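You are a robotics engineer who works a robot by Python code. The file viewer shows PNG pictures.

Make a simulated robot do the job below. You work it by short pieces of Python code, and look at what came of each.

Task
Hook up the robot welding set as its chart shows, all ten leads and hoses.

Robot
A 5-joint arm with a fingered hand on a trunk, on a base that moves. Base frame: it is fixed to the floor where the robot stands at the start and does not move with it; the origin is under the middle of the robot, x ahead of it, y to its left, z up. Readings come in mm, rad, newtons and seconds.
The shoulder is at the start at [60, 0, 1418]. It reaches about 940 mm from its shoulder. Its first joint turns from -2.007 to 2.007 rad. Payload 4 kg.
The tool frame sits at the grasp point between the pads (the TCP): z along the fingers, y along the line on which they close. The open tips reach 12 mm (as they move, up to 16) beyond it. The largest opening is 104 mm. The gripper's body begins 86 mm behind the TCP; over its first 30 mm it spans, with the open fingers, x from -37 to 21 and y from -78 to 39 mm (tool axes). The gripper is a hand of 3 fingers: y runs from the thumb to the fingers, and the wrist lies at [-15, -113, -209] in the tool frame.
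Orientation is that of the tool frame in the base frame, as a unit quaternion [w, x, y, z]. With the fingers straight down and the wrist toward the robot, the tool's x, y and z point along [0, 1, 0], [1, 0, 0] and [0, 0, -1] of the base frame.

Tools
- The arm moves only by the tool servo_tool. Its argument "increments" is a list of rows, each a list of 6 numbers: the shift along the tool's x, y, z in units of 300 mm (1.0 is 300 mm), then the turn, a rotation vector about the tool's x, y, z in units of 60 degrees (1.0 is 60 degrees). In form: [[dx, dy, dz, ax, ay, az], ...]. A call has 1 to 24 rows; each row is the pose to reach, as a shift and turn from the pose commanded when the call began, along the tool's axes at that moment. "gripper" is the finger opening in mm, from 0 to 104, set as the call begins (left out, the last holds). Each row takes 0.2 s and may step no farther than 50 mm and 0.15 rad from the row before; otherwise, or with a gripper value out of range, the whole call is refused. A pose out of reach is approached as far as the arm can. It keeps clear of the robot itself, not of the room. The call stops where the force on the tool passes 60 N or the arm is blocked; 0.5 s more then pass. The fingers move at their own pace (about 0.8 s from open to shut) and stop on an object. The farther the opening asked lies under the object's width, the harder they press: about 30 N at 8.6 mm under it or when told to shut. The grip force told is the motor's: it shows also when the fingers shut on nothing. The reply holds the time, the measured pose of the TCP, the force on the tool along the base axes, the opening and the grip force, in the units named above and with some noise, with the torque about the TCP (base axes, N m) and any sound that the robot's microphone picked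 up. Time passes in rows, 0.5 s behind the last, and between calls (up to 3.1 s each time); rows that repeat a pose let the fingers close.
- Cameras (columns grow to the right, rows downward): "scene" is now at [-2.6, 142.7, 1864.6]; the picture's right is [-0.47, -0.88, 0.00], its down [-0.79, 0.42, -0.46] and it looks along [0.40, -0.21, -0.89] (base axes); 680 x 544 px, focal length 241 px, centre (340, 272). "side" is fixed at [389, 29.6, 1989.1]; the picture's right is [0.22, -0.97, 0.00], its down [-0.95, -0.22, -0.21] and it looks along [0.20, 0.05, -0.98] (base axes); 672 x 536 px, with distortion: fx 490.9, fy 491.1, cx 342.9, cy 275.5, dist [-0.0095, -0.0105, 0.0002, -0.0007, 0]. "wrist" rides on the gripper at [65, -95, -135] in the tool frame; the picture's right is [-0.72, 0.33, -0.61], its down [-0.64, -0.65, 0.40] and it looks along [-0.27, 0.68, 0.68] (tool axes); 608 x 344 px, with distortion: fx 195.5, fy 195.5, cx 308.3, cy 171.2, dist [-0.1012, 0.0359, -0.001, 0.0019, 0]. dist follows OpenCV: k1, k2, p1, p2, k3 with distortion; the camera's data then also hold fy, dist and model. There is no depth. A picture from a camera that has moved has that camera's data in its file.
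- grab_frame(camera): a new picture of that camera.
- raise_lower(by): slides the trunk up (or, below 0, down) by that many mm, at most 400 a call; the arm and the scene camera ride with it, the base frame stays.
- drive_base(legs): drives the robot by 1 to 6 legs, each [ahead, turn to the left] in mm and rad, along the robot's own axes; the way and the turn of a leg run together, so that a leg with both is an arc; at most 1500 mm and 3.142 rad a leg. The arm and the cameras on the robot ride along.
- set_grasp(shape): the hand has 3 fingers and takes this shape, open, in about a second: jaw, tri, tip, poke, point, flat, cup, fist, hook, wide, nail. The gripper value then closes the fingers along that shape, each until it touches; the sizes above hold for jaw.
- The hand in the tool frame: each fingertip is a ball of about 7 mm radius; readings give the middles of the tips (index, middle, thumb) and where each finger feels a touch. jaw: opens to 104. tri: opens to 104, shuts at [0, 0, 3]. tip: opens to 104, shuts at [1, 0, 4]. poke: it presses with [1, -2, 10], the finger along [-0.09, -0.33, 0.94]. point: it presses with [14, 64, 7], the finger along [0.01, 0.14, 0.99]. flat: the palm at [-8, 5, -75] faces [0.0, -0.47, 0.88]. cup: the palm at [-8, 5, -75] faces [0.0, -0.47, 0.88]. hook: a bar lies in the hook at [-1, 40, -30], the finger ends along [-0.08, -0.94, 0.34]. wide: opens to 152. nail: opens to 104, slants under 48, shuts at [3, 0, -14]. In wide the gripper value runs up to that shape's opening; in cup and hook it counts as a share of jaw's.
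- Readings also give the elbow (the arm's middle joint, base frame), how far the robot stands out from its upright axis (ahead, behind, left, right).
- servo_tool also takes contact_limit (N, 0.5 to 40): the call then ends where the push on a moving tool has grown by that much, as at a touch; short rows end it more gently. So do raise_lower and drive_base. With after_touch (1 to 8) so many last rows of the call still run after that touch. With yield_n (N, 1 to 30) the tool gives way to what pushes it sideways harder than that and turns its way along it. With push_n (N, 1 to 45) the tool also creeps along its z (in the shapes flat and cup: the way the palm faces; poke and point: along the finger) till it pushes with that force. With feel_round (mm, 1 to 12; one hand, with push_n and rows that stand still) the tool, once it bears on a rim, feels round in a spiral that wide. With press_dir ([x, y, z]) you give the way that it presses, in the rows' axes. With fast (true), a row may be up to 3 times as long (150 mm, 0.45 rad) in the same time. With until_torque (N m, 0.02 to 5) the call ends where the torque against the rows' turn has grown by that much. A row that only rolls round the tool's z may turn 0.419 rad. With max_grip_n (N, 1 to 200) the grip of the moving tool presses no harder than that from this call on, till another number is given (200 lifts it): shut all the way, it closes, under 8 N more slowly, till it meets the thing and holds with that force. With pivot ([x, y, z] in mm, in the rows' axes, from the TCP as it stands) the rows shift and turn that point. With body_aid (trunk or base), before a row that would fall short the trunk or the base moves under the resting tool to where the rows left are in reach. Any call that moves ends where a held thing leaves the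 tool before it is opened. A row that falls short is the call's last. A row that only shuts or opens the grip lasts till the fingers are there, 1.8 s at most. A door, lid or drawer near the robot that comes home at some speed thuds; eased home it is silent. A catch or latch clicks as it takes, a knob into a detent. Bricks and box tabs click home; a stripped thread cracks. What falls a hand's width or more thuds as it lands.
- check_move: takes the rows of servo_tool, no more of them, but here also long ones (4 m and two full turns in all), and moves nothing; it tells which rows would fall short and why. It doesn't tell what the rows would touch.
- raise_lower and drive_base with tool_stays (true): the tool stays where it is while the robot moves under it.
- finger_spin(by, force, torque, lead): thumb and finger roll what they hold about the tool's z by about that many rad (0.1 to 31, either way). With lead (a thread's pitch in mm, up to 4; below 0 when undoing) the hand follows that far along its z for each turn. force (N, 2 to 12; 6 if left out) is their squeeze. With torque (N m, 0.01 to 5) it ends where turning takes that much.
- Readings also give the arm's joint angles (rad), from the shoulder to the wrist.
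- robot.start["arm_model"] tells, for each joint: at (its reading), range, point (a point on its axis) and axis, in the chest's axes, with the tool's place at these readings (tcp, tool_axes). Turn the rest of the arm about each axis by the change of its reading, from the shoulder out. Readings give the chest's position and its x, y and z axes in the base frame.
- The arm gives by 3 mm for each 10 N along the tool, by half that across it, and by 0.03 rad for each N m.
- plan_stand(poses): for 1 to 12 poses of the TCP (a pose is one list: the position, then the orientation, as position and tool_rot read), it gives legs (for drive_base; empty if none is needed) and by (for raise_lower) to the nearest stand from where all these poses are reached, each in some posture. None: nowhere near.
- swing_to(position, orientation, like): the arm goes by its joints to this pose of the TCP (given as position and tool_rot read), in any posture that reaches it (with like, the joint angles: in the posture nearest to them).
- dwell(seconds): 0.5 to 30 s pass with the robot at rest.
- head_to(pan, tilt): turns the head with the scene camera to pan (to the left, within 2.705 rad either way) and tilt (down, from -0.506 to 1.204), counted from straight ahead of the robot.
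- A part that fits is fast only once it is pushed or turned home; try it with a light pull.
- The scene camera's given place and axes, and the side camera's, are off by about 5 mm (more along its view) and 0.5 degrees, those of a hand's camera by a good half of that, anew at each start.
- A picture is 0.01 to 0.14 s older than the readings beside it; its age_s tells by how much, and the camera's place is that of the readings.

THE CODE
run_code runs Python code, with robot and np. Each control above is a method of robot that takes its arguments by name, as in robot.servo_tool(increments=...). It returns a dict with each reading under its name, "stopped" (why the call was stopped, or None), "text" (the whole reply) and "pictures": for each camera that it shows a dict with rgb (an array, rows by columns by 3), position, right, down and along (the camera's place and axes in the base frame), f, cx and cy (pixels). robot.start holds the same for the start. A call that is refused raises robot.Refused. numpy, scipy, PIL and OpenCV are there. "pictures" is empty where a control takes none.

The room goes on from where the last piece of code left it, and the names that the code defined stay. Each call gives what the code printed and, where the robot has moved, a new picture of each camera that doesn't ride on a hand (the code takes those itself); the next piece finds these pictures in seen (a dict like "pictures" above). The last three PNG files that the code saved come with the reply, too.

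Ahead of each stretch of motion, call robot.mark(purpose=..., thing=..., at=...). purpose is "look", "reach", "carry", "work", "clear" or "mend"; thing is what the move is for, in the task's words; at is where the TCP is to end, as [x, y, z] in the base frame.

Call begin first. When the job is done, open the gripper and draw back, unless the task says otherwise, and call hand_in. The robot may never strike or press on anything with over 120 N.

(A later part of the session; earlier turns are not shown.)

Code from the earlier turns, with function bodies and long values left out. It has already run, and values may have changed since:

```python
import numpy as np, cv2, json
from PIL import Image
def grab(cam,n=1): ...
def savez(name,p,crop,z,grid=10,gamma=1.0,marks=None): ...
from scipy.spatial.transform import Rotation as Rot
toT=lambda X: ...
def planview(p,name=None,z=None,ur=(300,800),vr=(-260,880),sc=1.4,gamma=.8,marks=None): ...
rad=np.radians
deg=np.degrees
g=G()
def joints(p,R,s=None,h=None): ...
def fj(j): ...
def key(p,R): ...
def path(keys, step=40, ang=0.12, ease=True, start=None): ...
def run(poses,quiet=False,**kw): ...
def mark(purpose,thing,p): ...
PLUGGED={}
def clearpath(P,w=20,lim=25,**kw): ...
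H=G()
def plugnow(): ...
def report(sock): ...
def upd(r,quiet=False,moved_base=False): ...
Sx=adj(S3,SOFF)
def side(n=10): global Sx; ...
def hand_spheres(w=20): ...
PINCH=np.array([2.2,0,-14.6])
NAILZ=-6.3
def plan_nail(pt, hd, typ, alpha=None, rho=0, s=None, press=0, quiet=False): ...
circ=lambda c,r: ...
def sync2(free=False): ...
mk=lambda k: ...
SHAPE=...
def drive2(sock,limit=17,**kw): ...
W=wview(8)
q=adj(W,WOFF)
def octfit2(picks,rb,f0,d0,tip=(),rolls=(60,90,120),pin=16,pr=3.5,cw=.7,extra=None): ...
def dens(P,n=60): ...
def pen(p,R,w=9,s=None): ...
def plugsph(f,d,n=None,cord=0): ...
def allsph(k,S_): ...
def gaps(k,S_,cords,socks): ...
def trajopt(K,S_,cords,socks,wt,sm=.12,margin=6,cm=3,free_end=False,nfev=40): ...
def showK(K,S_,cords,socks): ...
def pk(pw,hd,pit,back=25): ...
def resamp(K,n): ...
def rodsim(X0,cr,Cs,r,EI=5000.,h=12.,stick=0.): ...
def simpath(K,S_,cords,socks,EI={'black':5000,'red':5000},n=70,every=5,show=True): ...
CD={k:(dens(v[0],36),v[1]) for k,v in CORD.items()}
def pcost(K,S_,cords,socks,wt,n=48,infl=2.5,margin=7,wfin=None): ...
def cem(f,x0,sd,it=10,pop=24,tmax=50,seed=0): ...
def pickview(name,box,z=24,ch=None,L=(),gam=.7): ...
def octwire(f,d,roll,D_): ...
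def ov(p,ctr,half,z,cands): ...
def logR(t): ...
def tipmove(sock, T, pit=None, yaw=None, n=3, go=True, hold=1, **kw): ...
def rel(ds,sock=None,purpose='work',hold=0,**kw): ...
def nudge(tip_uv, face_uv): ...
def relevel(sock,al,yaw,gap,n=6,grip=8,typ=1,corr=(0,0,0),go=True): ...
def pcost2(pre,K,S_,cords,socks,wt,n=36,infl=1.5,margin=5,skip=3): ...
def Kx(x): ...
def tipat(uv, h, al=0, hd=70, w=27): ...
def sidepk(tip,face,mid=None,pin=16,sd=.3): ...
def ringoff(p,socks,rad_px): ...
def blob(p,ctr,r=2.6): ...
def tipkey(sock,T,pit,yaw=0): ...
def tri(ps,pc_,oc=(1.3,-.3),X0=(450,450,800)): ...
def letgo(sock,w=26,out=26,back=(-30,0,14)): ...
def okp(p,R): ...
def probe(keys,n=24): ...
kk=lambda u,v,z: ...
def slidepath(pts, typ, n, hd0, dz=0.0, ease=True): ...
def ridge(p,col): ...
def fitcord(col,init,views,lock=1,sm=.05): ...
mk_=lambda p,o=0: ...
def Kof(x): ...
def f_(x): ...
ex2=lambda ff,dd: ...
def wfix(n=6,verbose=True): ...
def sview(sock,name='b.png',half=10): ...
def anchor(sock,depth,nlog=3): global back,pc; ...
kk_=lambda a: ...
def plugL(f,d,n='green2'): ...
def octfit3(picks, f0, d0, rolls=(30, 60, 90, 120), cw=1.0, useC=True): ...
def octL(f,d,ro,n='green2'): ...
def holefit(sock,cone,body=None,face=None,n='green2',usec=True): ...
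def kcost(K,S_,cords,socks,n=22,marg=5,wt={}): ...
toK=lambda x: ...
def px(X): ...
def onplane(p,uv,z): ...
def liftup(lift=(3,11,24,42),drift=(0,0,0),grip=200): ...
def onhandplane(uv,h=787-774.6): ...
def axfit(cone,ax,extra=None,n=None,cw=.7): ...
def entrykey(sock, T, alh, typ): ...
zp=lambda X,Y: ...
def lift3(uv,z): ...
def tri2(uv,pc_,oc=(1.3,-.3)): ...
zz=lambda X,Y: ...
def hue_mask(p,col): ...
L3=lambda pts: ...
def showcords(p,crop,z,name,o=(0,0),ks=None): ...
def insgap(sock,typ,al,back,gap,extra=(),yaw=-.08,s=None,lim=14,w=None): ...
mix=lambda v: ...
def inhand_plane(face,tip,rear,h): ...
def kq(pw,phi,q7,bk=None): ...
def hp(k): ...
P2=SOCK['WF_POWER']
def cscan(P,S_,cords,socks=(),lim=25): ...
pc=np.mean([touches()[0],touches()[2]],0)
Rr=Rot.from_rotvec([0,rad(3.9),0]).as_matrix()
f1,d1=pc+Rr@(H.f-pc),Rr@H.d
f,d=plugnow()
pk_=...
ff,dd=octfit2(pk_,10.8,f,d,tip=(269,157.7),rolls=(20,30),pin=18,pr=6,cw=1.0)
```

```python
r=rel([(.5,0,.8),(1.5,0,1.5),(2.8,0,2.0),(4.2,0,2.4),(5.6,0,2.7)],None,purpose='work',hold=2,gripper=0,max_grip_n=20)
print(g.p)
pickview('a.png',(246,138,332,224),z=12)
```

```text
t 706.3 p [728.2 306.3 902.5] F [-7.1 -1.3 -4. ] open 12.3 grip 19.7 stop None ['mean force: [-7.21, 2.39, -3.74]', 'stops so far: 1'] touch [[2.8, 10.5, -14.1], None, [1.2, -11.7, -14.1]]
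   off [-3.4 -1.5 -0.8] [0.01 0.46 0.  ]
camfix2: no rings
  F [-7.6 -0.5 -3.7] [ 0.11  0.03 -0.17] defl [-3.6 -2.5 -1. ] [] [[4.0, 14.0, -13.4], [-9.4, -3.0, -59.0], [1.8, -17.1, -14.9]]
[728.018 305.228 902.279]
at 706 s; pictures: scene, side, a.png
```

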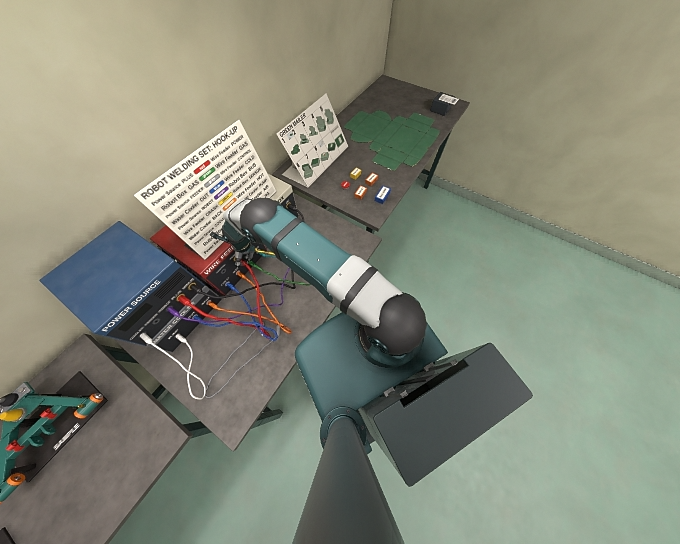

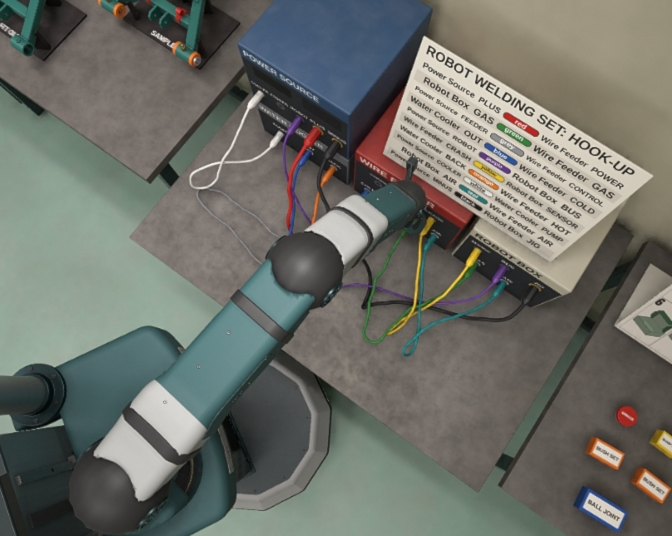

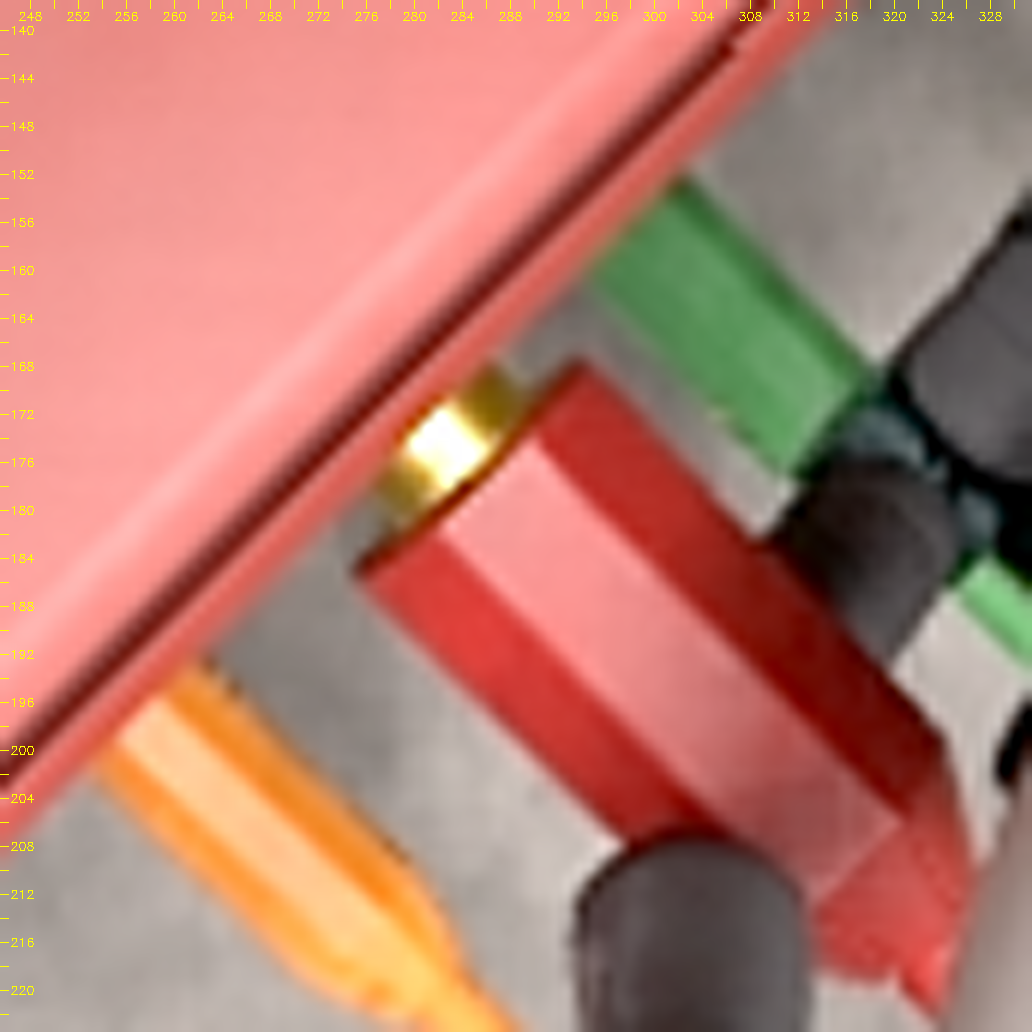

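```python
r=rel([(1.5,0,.1),(3.2,0,.2),(4.9,0,.3),(6.6,0,.5),(8.2,0,.7),(9.4,0,.8)],None,purpose='work',hold=2,gripper=0,max_grip_n=200)
print(g.p)
pickview('a.png',(246,138,332,224),z=12)
```

```text
t 708.0 p [733.  305.7 901.1] F [-18.7  -1.   -2.4] open 11.8 grip 29.9 stop None ['mean force: [-17.45, 5.73, -2.76]', 'stops so far: 1'] touch [[2.7, 9.7, -12.9], None, [0.6, -11.0, -14.6]]
   off [-8.  -2.1 -2.9] [ 0.11  0.54 -0.28]
camfix2: no rings
  F [-18.3  -1.3  -2.8] [ 0.09 -0.05 -0.3 ] defl [-8.2 -3.1 -3.1] [] [[2.9, 13.8, -11.9], [-9.4, -3.0, -59.0], [1.5, -16.3, -15.3]]
[732.82  304.698 900.931]
at 708 s; pictures: scene, side, a.png
```

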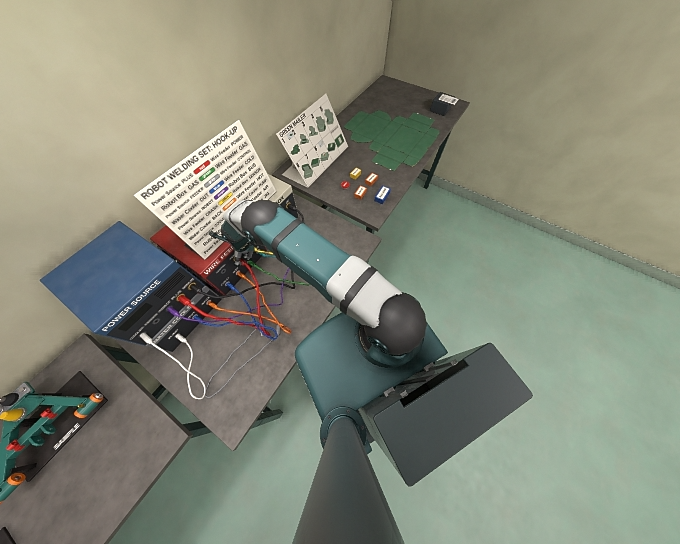

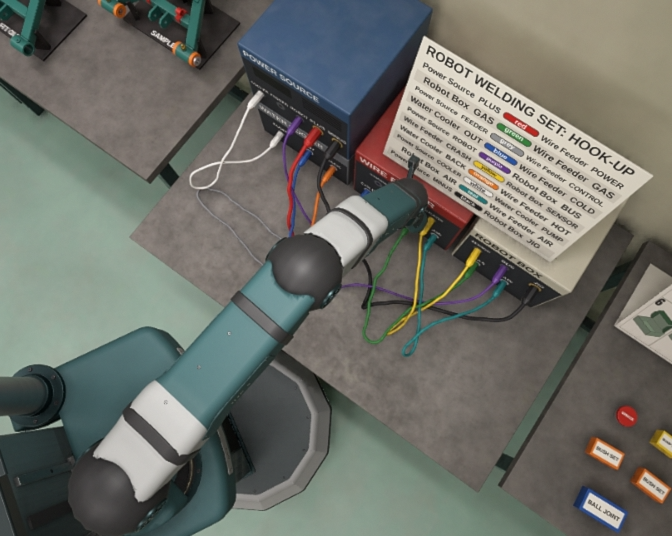

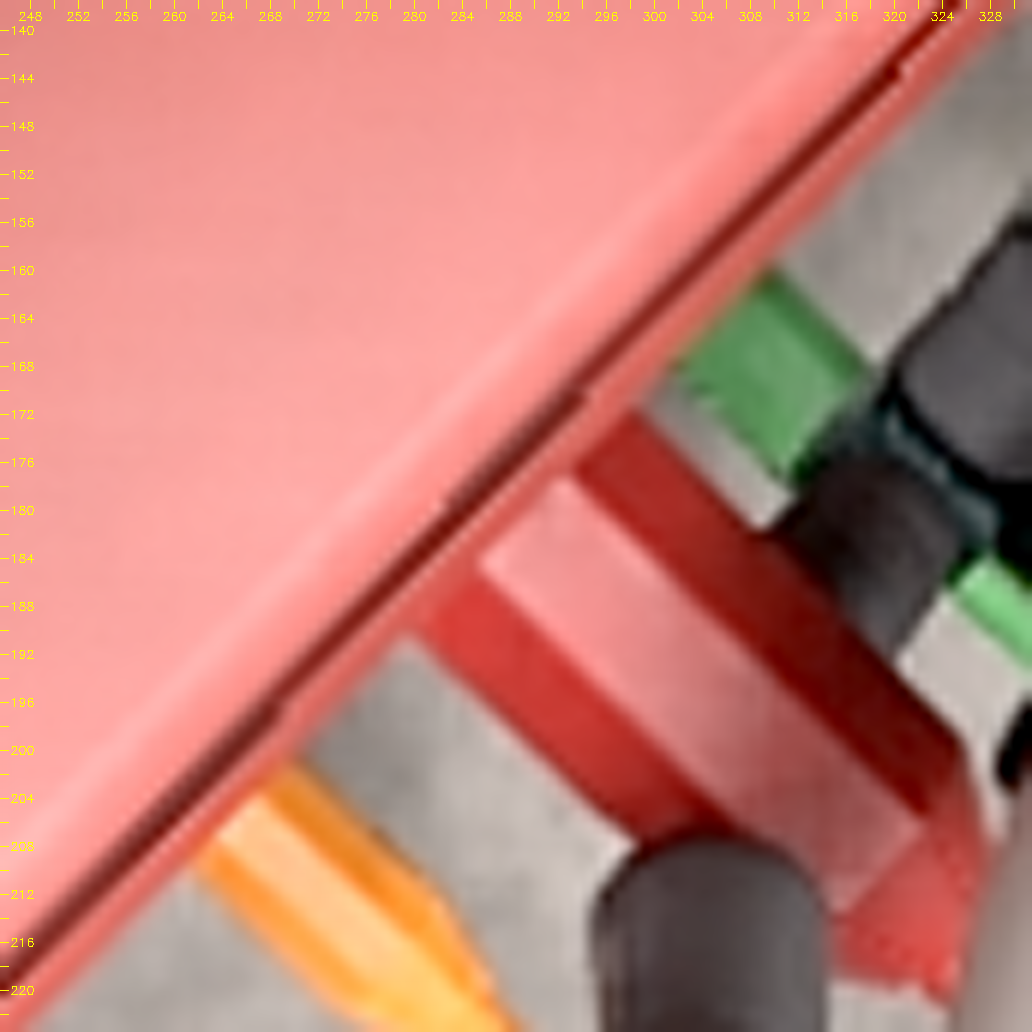

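```python
r=rel([(1.0,.1,.5),(2.0,.2,.9),(3.0,.2,1.2)],None,purpose='work',hold=2)
print(g.p)
pickview('a.png',(246,138,332,224),z=12)
```

```text
t 709.1 p [735.4 306.1 902.4] F [-19.1  -1.6  -2.5] open 11.8 grip 29.6 stop None ['mean force: [-17.27, 5.85, -2.67]', 'heard: snap', 'stops so far: 1'] touch [[3.1, 10.1, -13.0], None, [1.0, -10.9, -15.5]]
   off [-8.6 -1.9 -2.9] [ 0.08  0.46 -0.27]
camfix2: no rings
  F [-18.2  -1.1  -2.7] [ 0.05 -0.05 -0.29] defl [-8.8 -2.9 -3.1] ['heard: snap'] [[2.9, 13.8, -11.9], [-9.4, -3.0, -59.0], [2.1, -16.5, -14.7]]
[735.257 305.051 902.171]
at 709 s; pictures: scene, side, a.png
```

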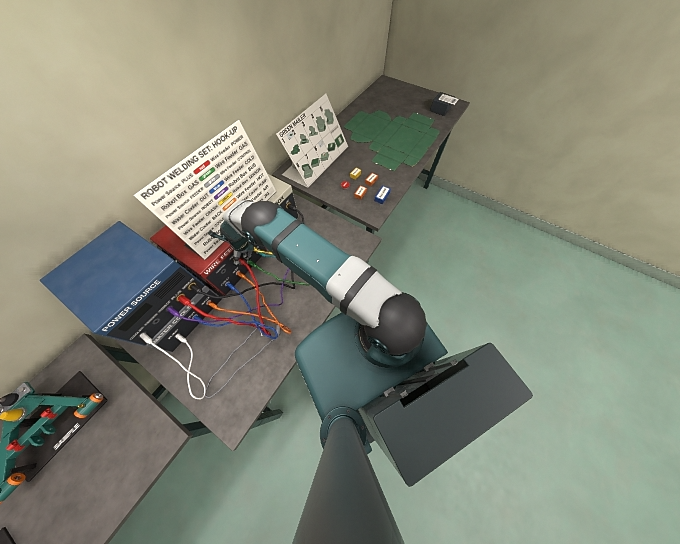

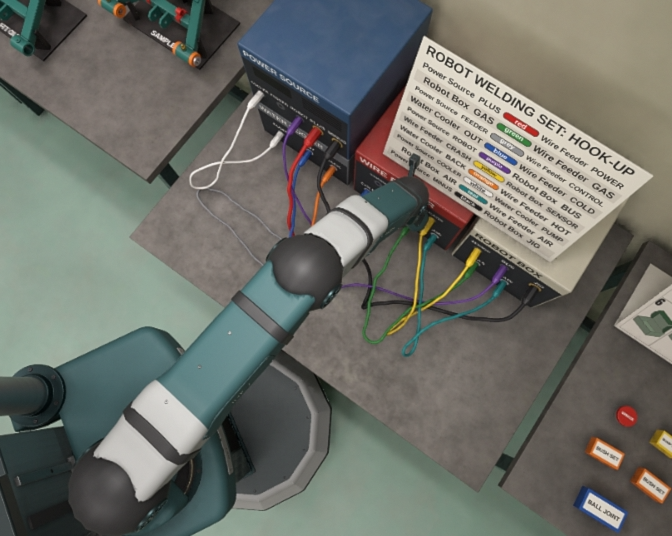

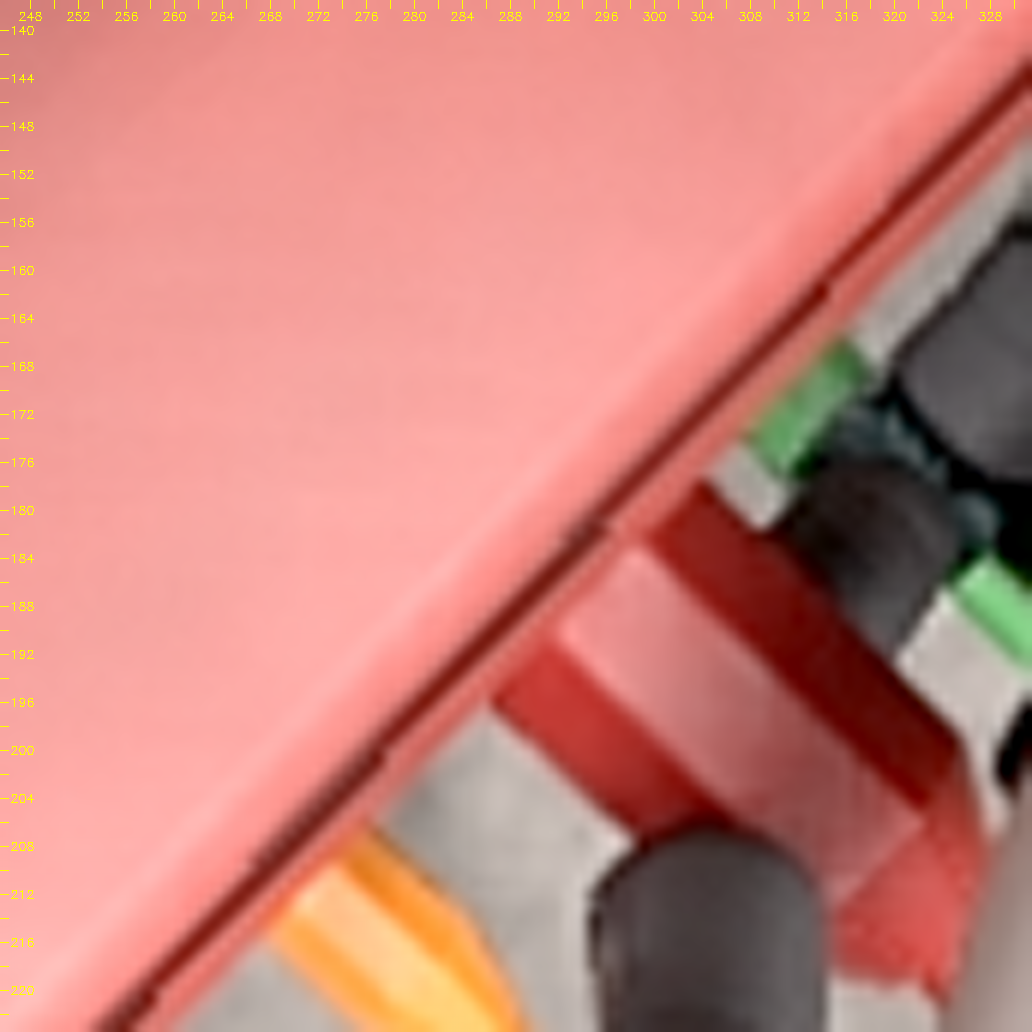

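```python
PLUGGED['WF_POWER']='red2'
sc_=grab('scene',32);savez('a.png',sc_,(235,295,300,365),14);planview(sc_,'b.png',ur=(330,720),vr=(300,830),sc=2.4)
side(16);planview(Sx,'c.png',ur=(330,720),vr=(300,830),sc=2.0)
```

```text
at 709 s; pictures: a.png, b.png, c.png
```

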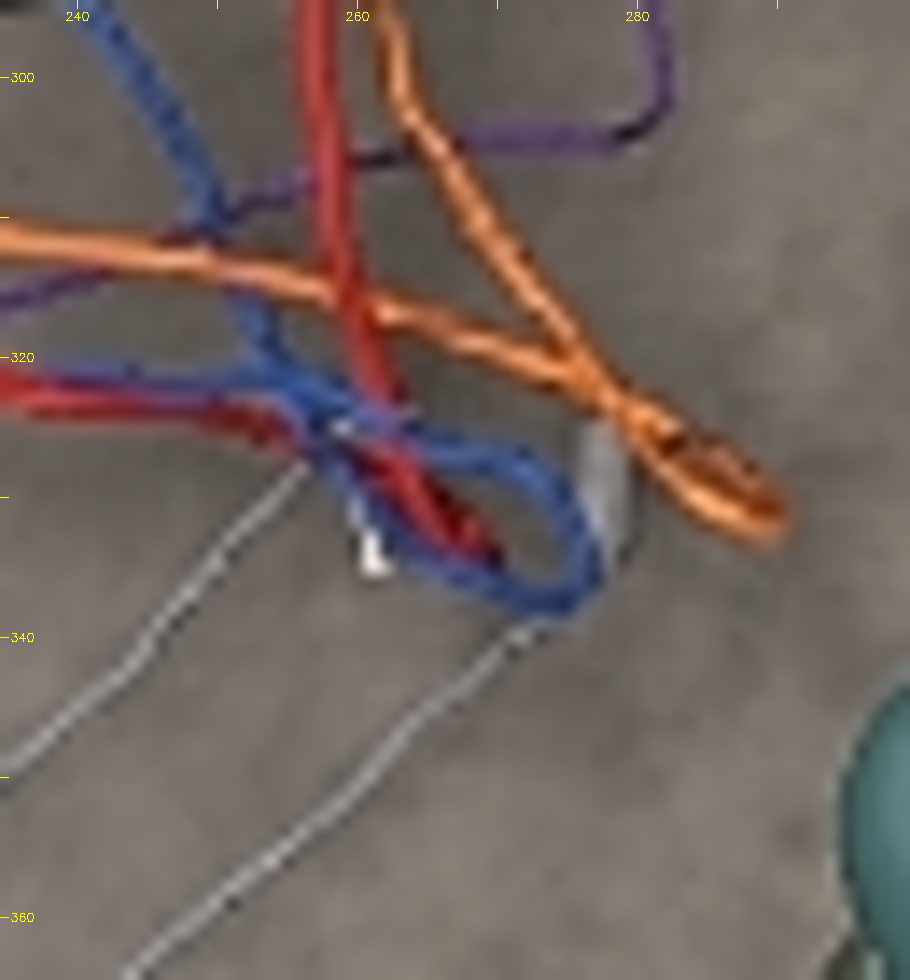

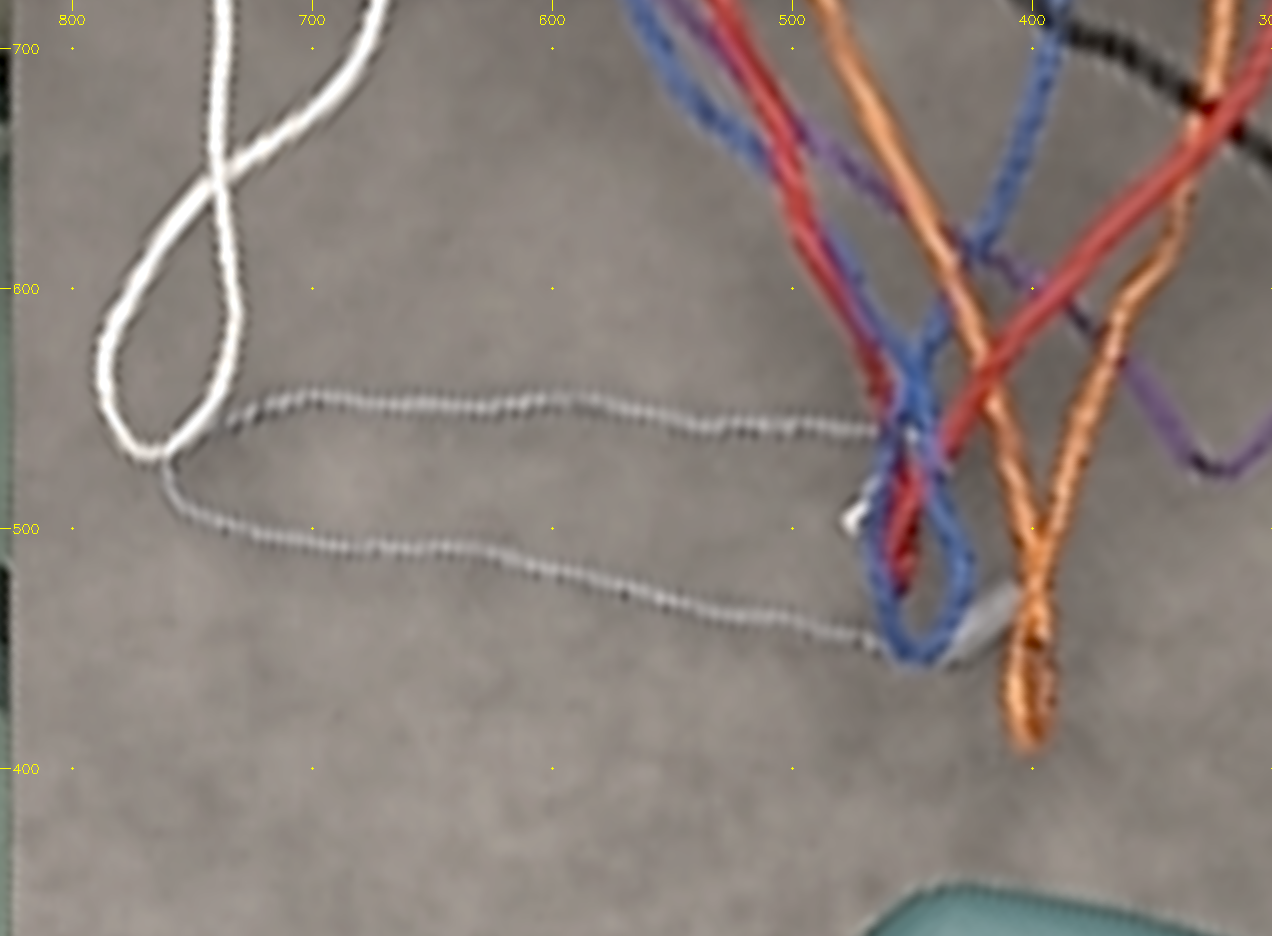

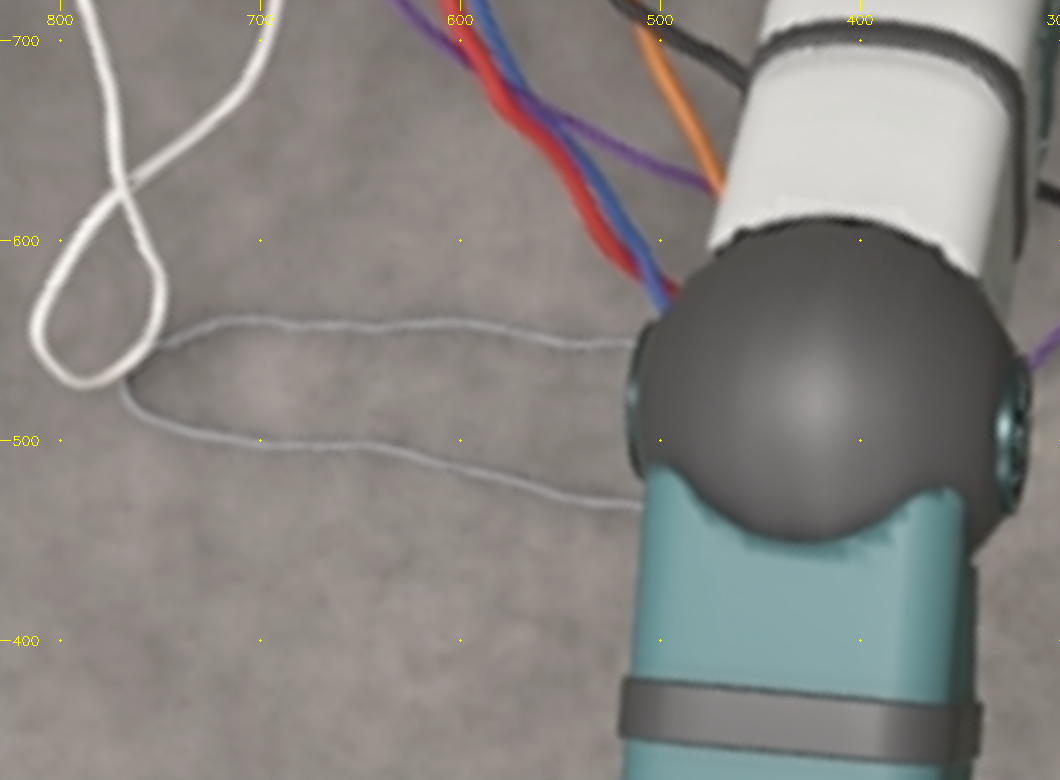

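```python
kc=key(g.cp,g.cR);k0=kc.copy();k0[:3]=g.cp+np.array([-8.0,-.3,-1.5]);zt=g.cR[:,2]
c,Rg=plan_nail(np.array([482.,590.]),rad(100),1,14);kg=key(c,Rg)
mix=lambda v:np.r_[v[:3],kc[3:]*(1-v[3])+kg[3:]*v[3]]
ks=[k0+np.r_[-zt*20+[-4,0,0],0,0],k0+np.r_[-zt*48+[-24,0,14],rad(-3),0],mix((630,410,1000,.3)),mix((535,530,965,.75)),kg+np.r_[0,10,105,0,0]]
P=[mk(k0)]*2+path(ks,step=42,ang=.14,start=k0)
S_=hand_spheres(30)
CD['redW']=(dens([(721,299,914),(680,308,912),(630,335,900),(570,390,870),(515,440,830),(470,458,795)],30),4.3)
print(len(P),cscan(P[2:],S_,CD,['WF_CRASH','WF_POWER','PS_MINUS']),clearpath(P[2:],30),probe(ks),hp(kg))
mark('clear','red lead',P[5][0]);run([mk((kc+k0)/2),mk(k0)],quiet=True)
r=run(P[1:6],gripper=29,quiet=True)
if not r['stopped']:
    H.n='grey2';mark('reach','grey lead',c);r=run(P[6:])
    side(24);planview(Sx,'a.png',ur=(330,720),vr=(300,830),sc=2.4);wfix(12)
    Image.fromarray(cv2.resize(q['rgb'],None,fx=2,fy=2,interpolation=cv2.INTER_CUBIC)).save('b.png')
```

```text
alpha 14.0 turn 3.1 D508 r340 radial31 j1 60 j2 1.52 j4 1.73 j6 -0.79 roll23 pitch51 TCP [481.7 591.4 774.3]
19 {'yellowC': (13, 0, 4), 'redW': (21, 0, 15), 'WF_CRASH': (2, 0, 4), 'WF_POWER': (12, 0, 0), 'panel': (17, 0, 7)} {'WF': (17.5, 7, 0), 'WF_CRASH': (2.2, 4, 0), 'WF_POWER': (12.8, 0, 0)} ok (97, 16)
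t 709.8 p [734.2 306.2 902.3] F [-5.1 -0.4 -4.5] open 11.7 grip 30.4 stop None ['stops so far: 1'] touch [[3.3, 10.1, -13.0], None, [2.2, -10.4, -15.4]]
t 713.5 p [671.9 324.4 986.2] F [ 0.5 -0.1  0. ] open 30.4 grip 0.0 stop None ['stops so far: 1'] touch [None, None, None]
t 716.4 p [482.5 601.  879. ] F [-1.1  0.3 -0.3] open 30.4 grip 0.0 stop None ['stops so far: 1'] touch [None, None, None]
   off [ 0.8 -0.3 -0.2] [-0.21  0.19 -0.13]
camfix rings 1 (0 part) labels 6 [1.11 0.95 0.24] sd [0.38 0.51 0.42] max res 1.5
at 716 s; pictures: scene, side, a.png, b.png
```

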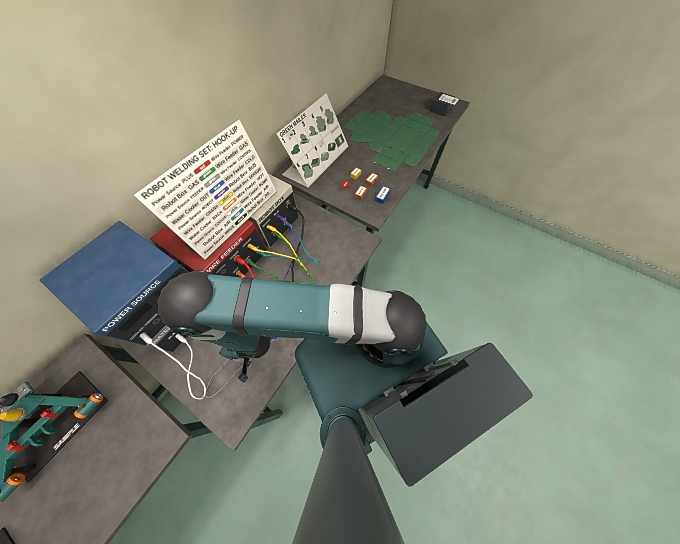

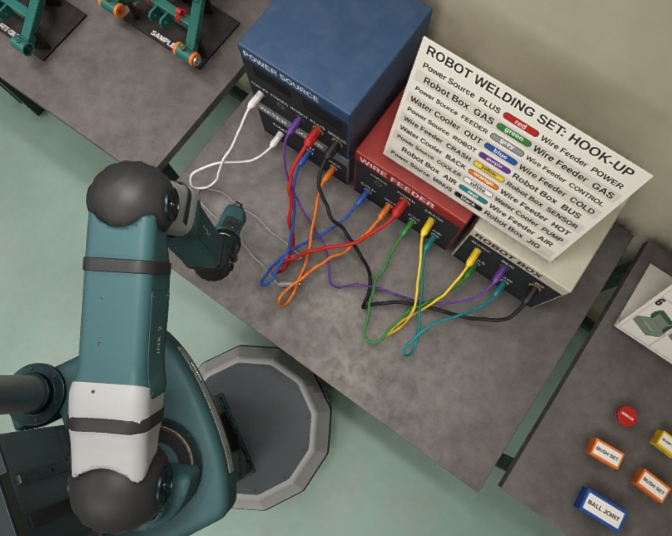

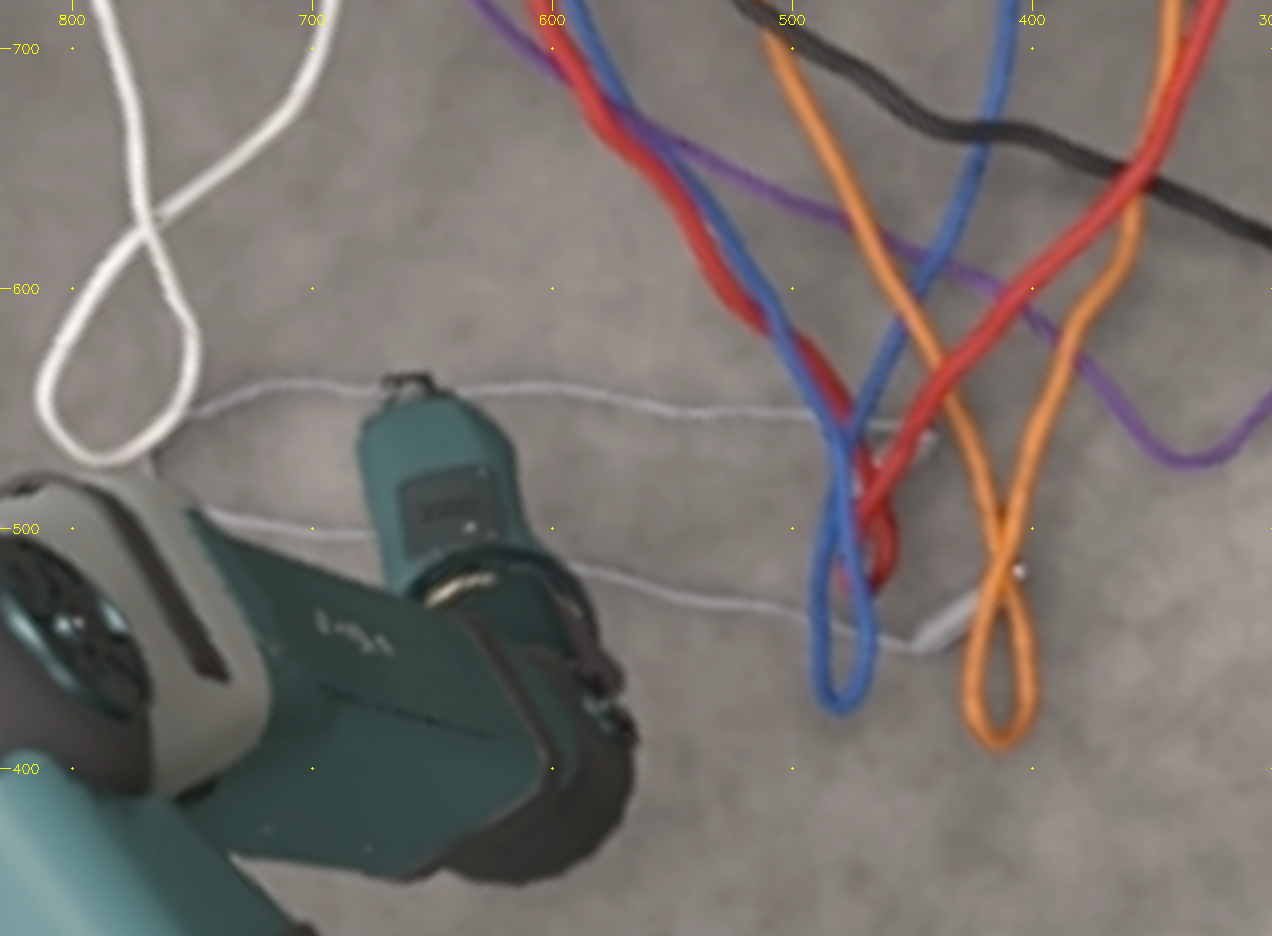

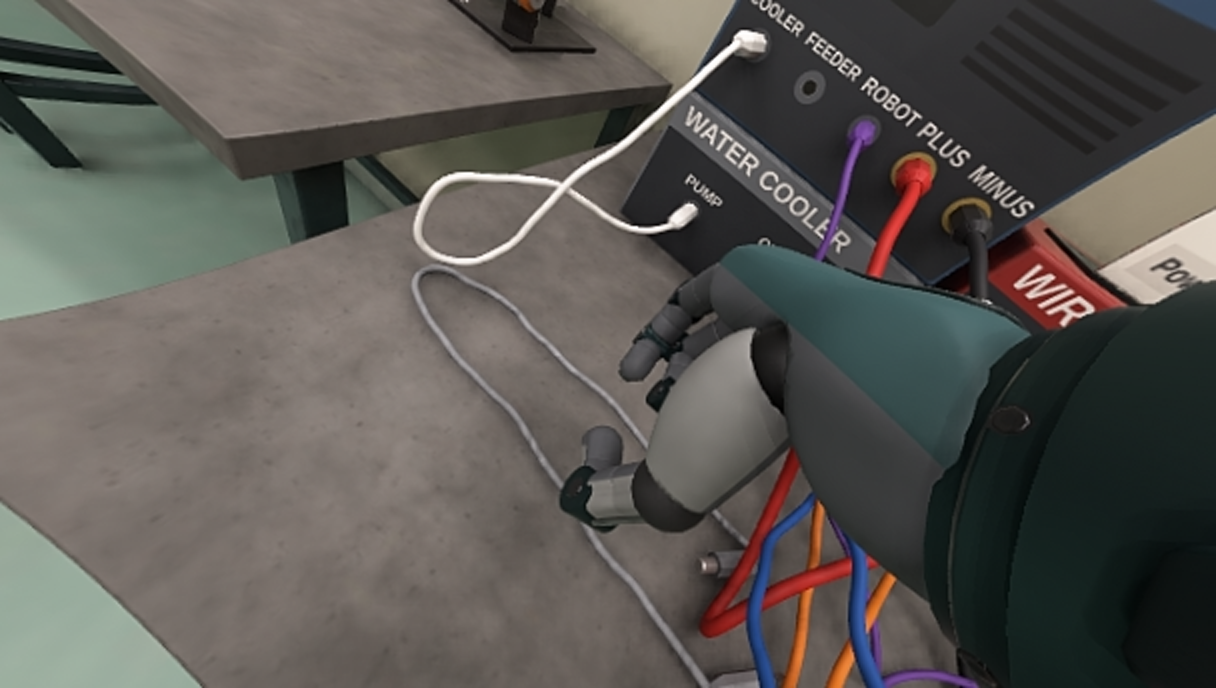

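```python
import inspect
sync2(True);side(16)
planview(Sx,'a.png',ur=(320,800),vr=(330,860),sc=2.2,gamma=.7)
q=grab('wrist',6);Image.fromarray(cv2.resize(q['rgb'],None,fx=2,fy=2,interpolation=cv2.INTER_CUBIC)).save('b.png')
Image.fromarray(cv2.resize(Sx['rgb'],None,fx=2,fy=2,interpolation=cv2.INTER_CUBIC)).save('c.png')
print(g.p,fj(joints(g.p,g.R)),SHAPE,PINCH,NAILZ)
```

```text
[482.737 599.585 878.816] D440 r347 radial32 j1 60 j2 1.21 j4 1.99 j6 -0.74 roll22 pitch51 nail [  2.2   0.  -14.6] -6.3
at 716 s; pictures: scene, side, a.png, b.png, c.png
```

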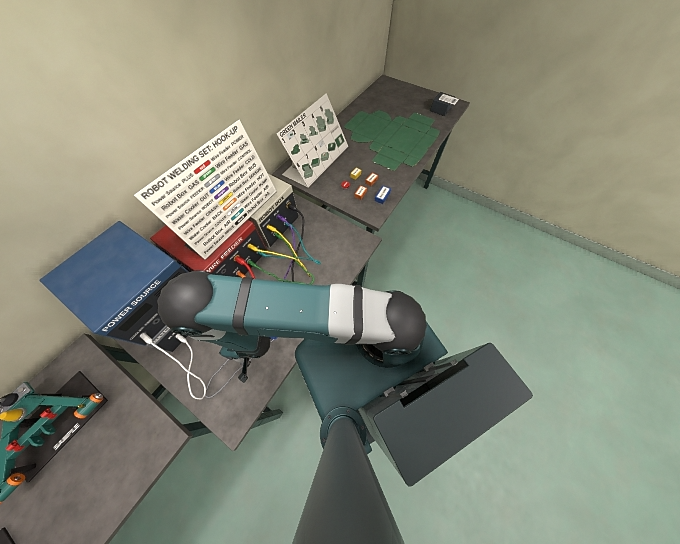

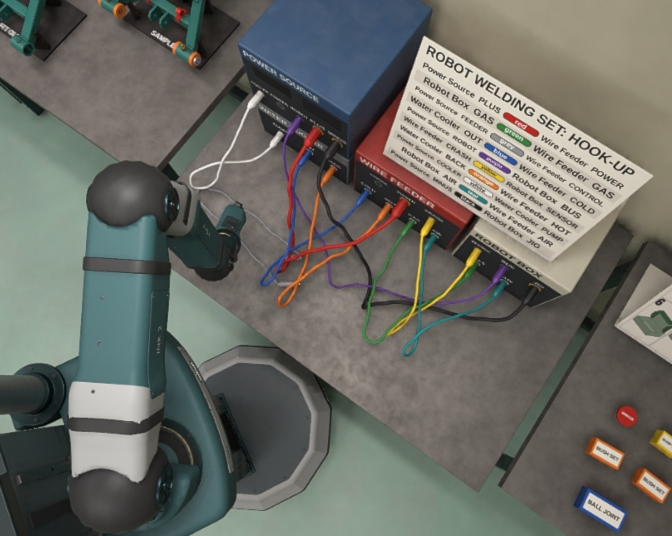

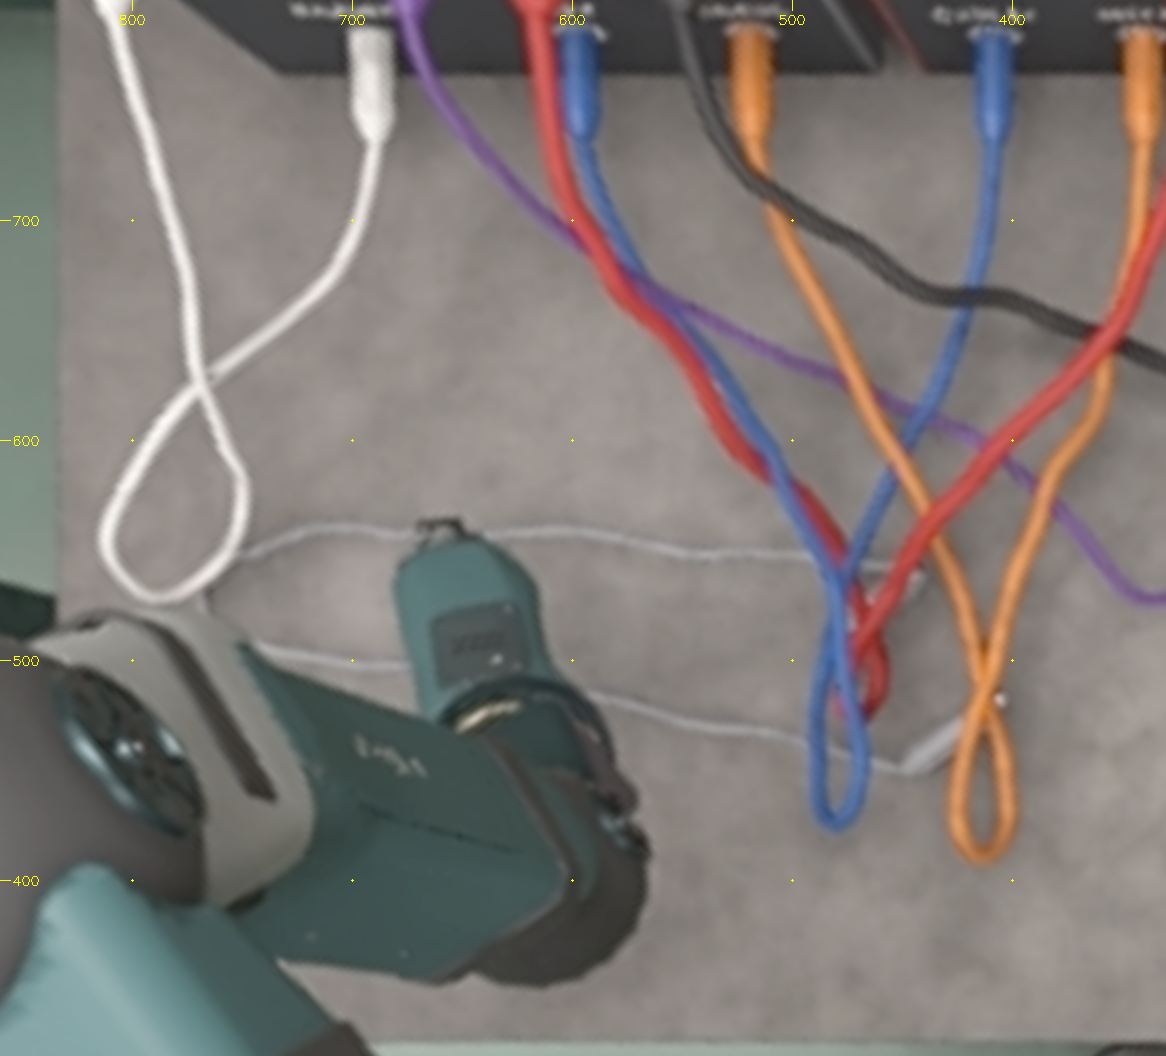

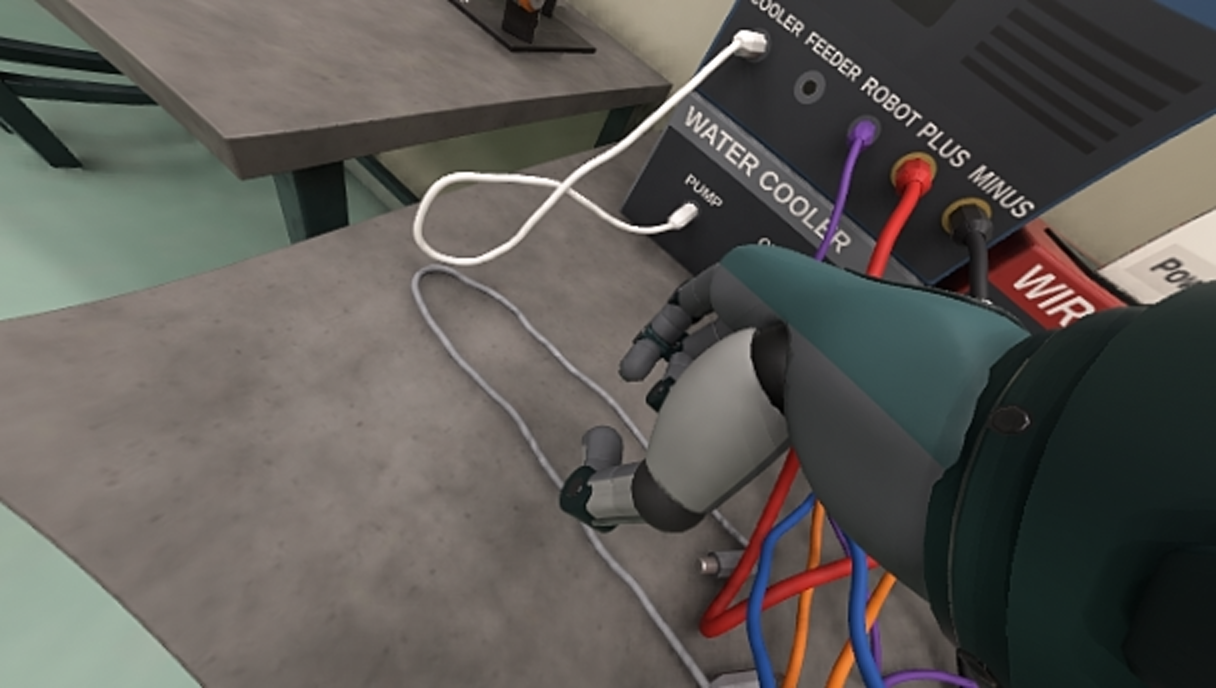

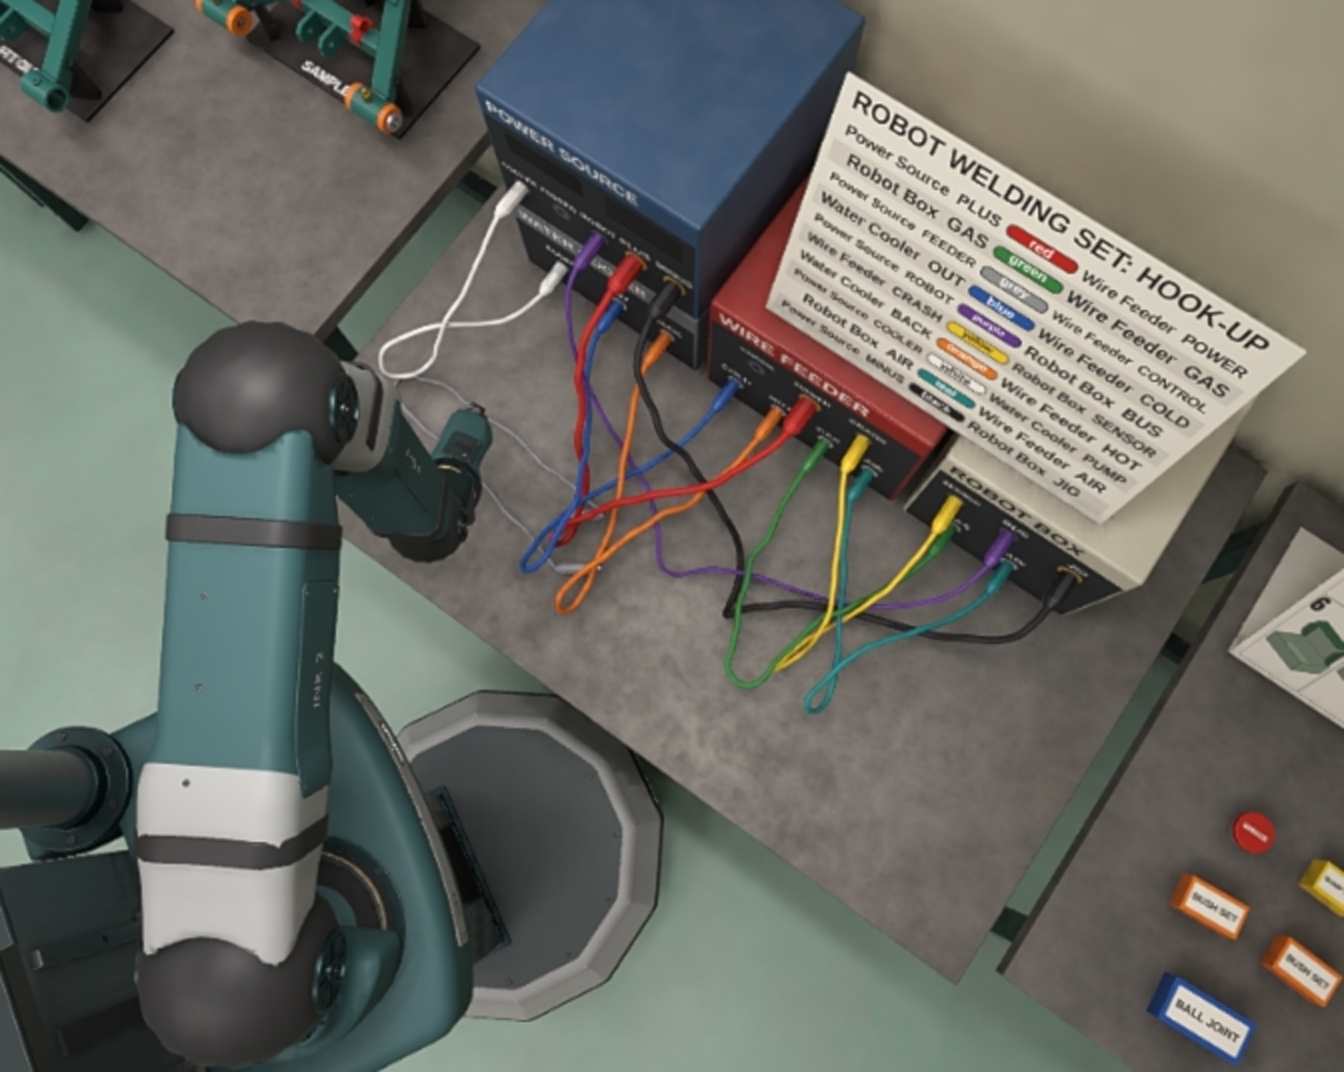

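```python
H.n='grey2'
mark('reach','grey lead',np.r_[482,585,791.])
r=robot.set_grasp(shape='tip');SHAPE='tip';upd(r);print(r['fingertips']);print(r['text'])
```

```text
t 717.3 p [482.4 601.1 879.3] F [ 0.3  0.1 -0.7] open 92.7 grip 0.1 stop None ['stops so far: 1'] touch [None, None, None]
[[0.1, 55.9, 3.0], [-8.9, -3.4, -46.7], [0.5, -58.3, 2.2]]
t: 717.3
position: [672.7, 372.5, 879.6]
tool_rot: [-0.08, 0.751, 0.649, 0.091]
ft_force: [0.3, 0.0, -0.7]
wrist_torque: [0.01, -0.02, -0.03]
gripper_width: 92.7
finger_force: 0.1
shape: tip
fingertips: [[0.1, 55.9, 3.0], [-8.9, -3.4, -46.7], [0.5, -58.3, 2.2]]
joint angles: [-1.054, 1.208, 0.0, 1.995, 0.0, -0.742, 0.393]
elbow: [536.7, 321.9, 1435.4]
trunk travel left (down, up): [-863.0, 127.0]
robot x, y, heading: [178.7, 312.8, -0.892]
stands out: [330.0, 286.0, 475.0, 326.0]
chest position: [173.4, 314.8, 1349.5]
chest axes: [[0.6312, -0.7756, 0.0], [0.7756, 0.6312, -0.0002], [0.0002, 0.0001, 1.0]]
head pan, tilt: [-0.489, 1.098]
stops so far: 1
at 717 s; pictures: scene, side
```

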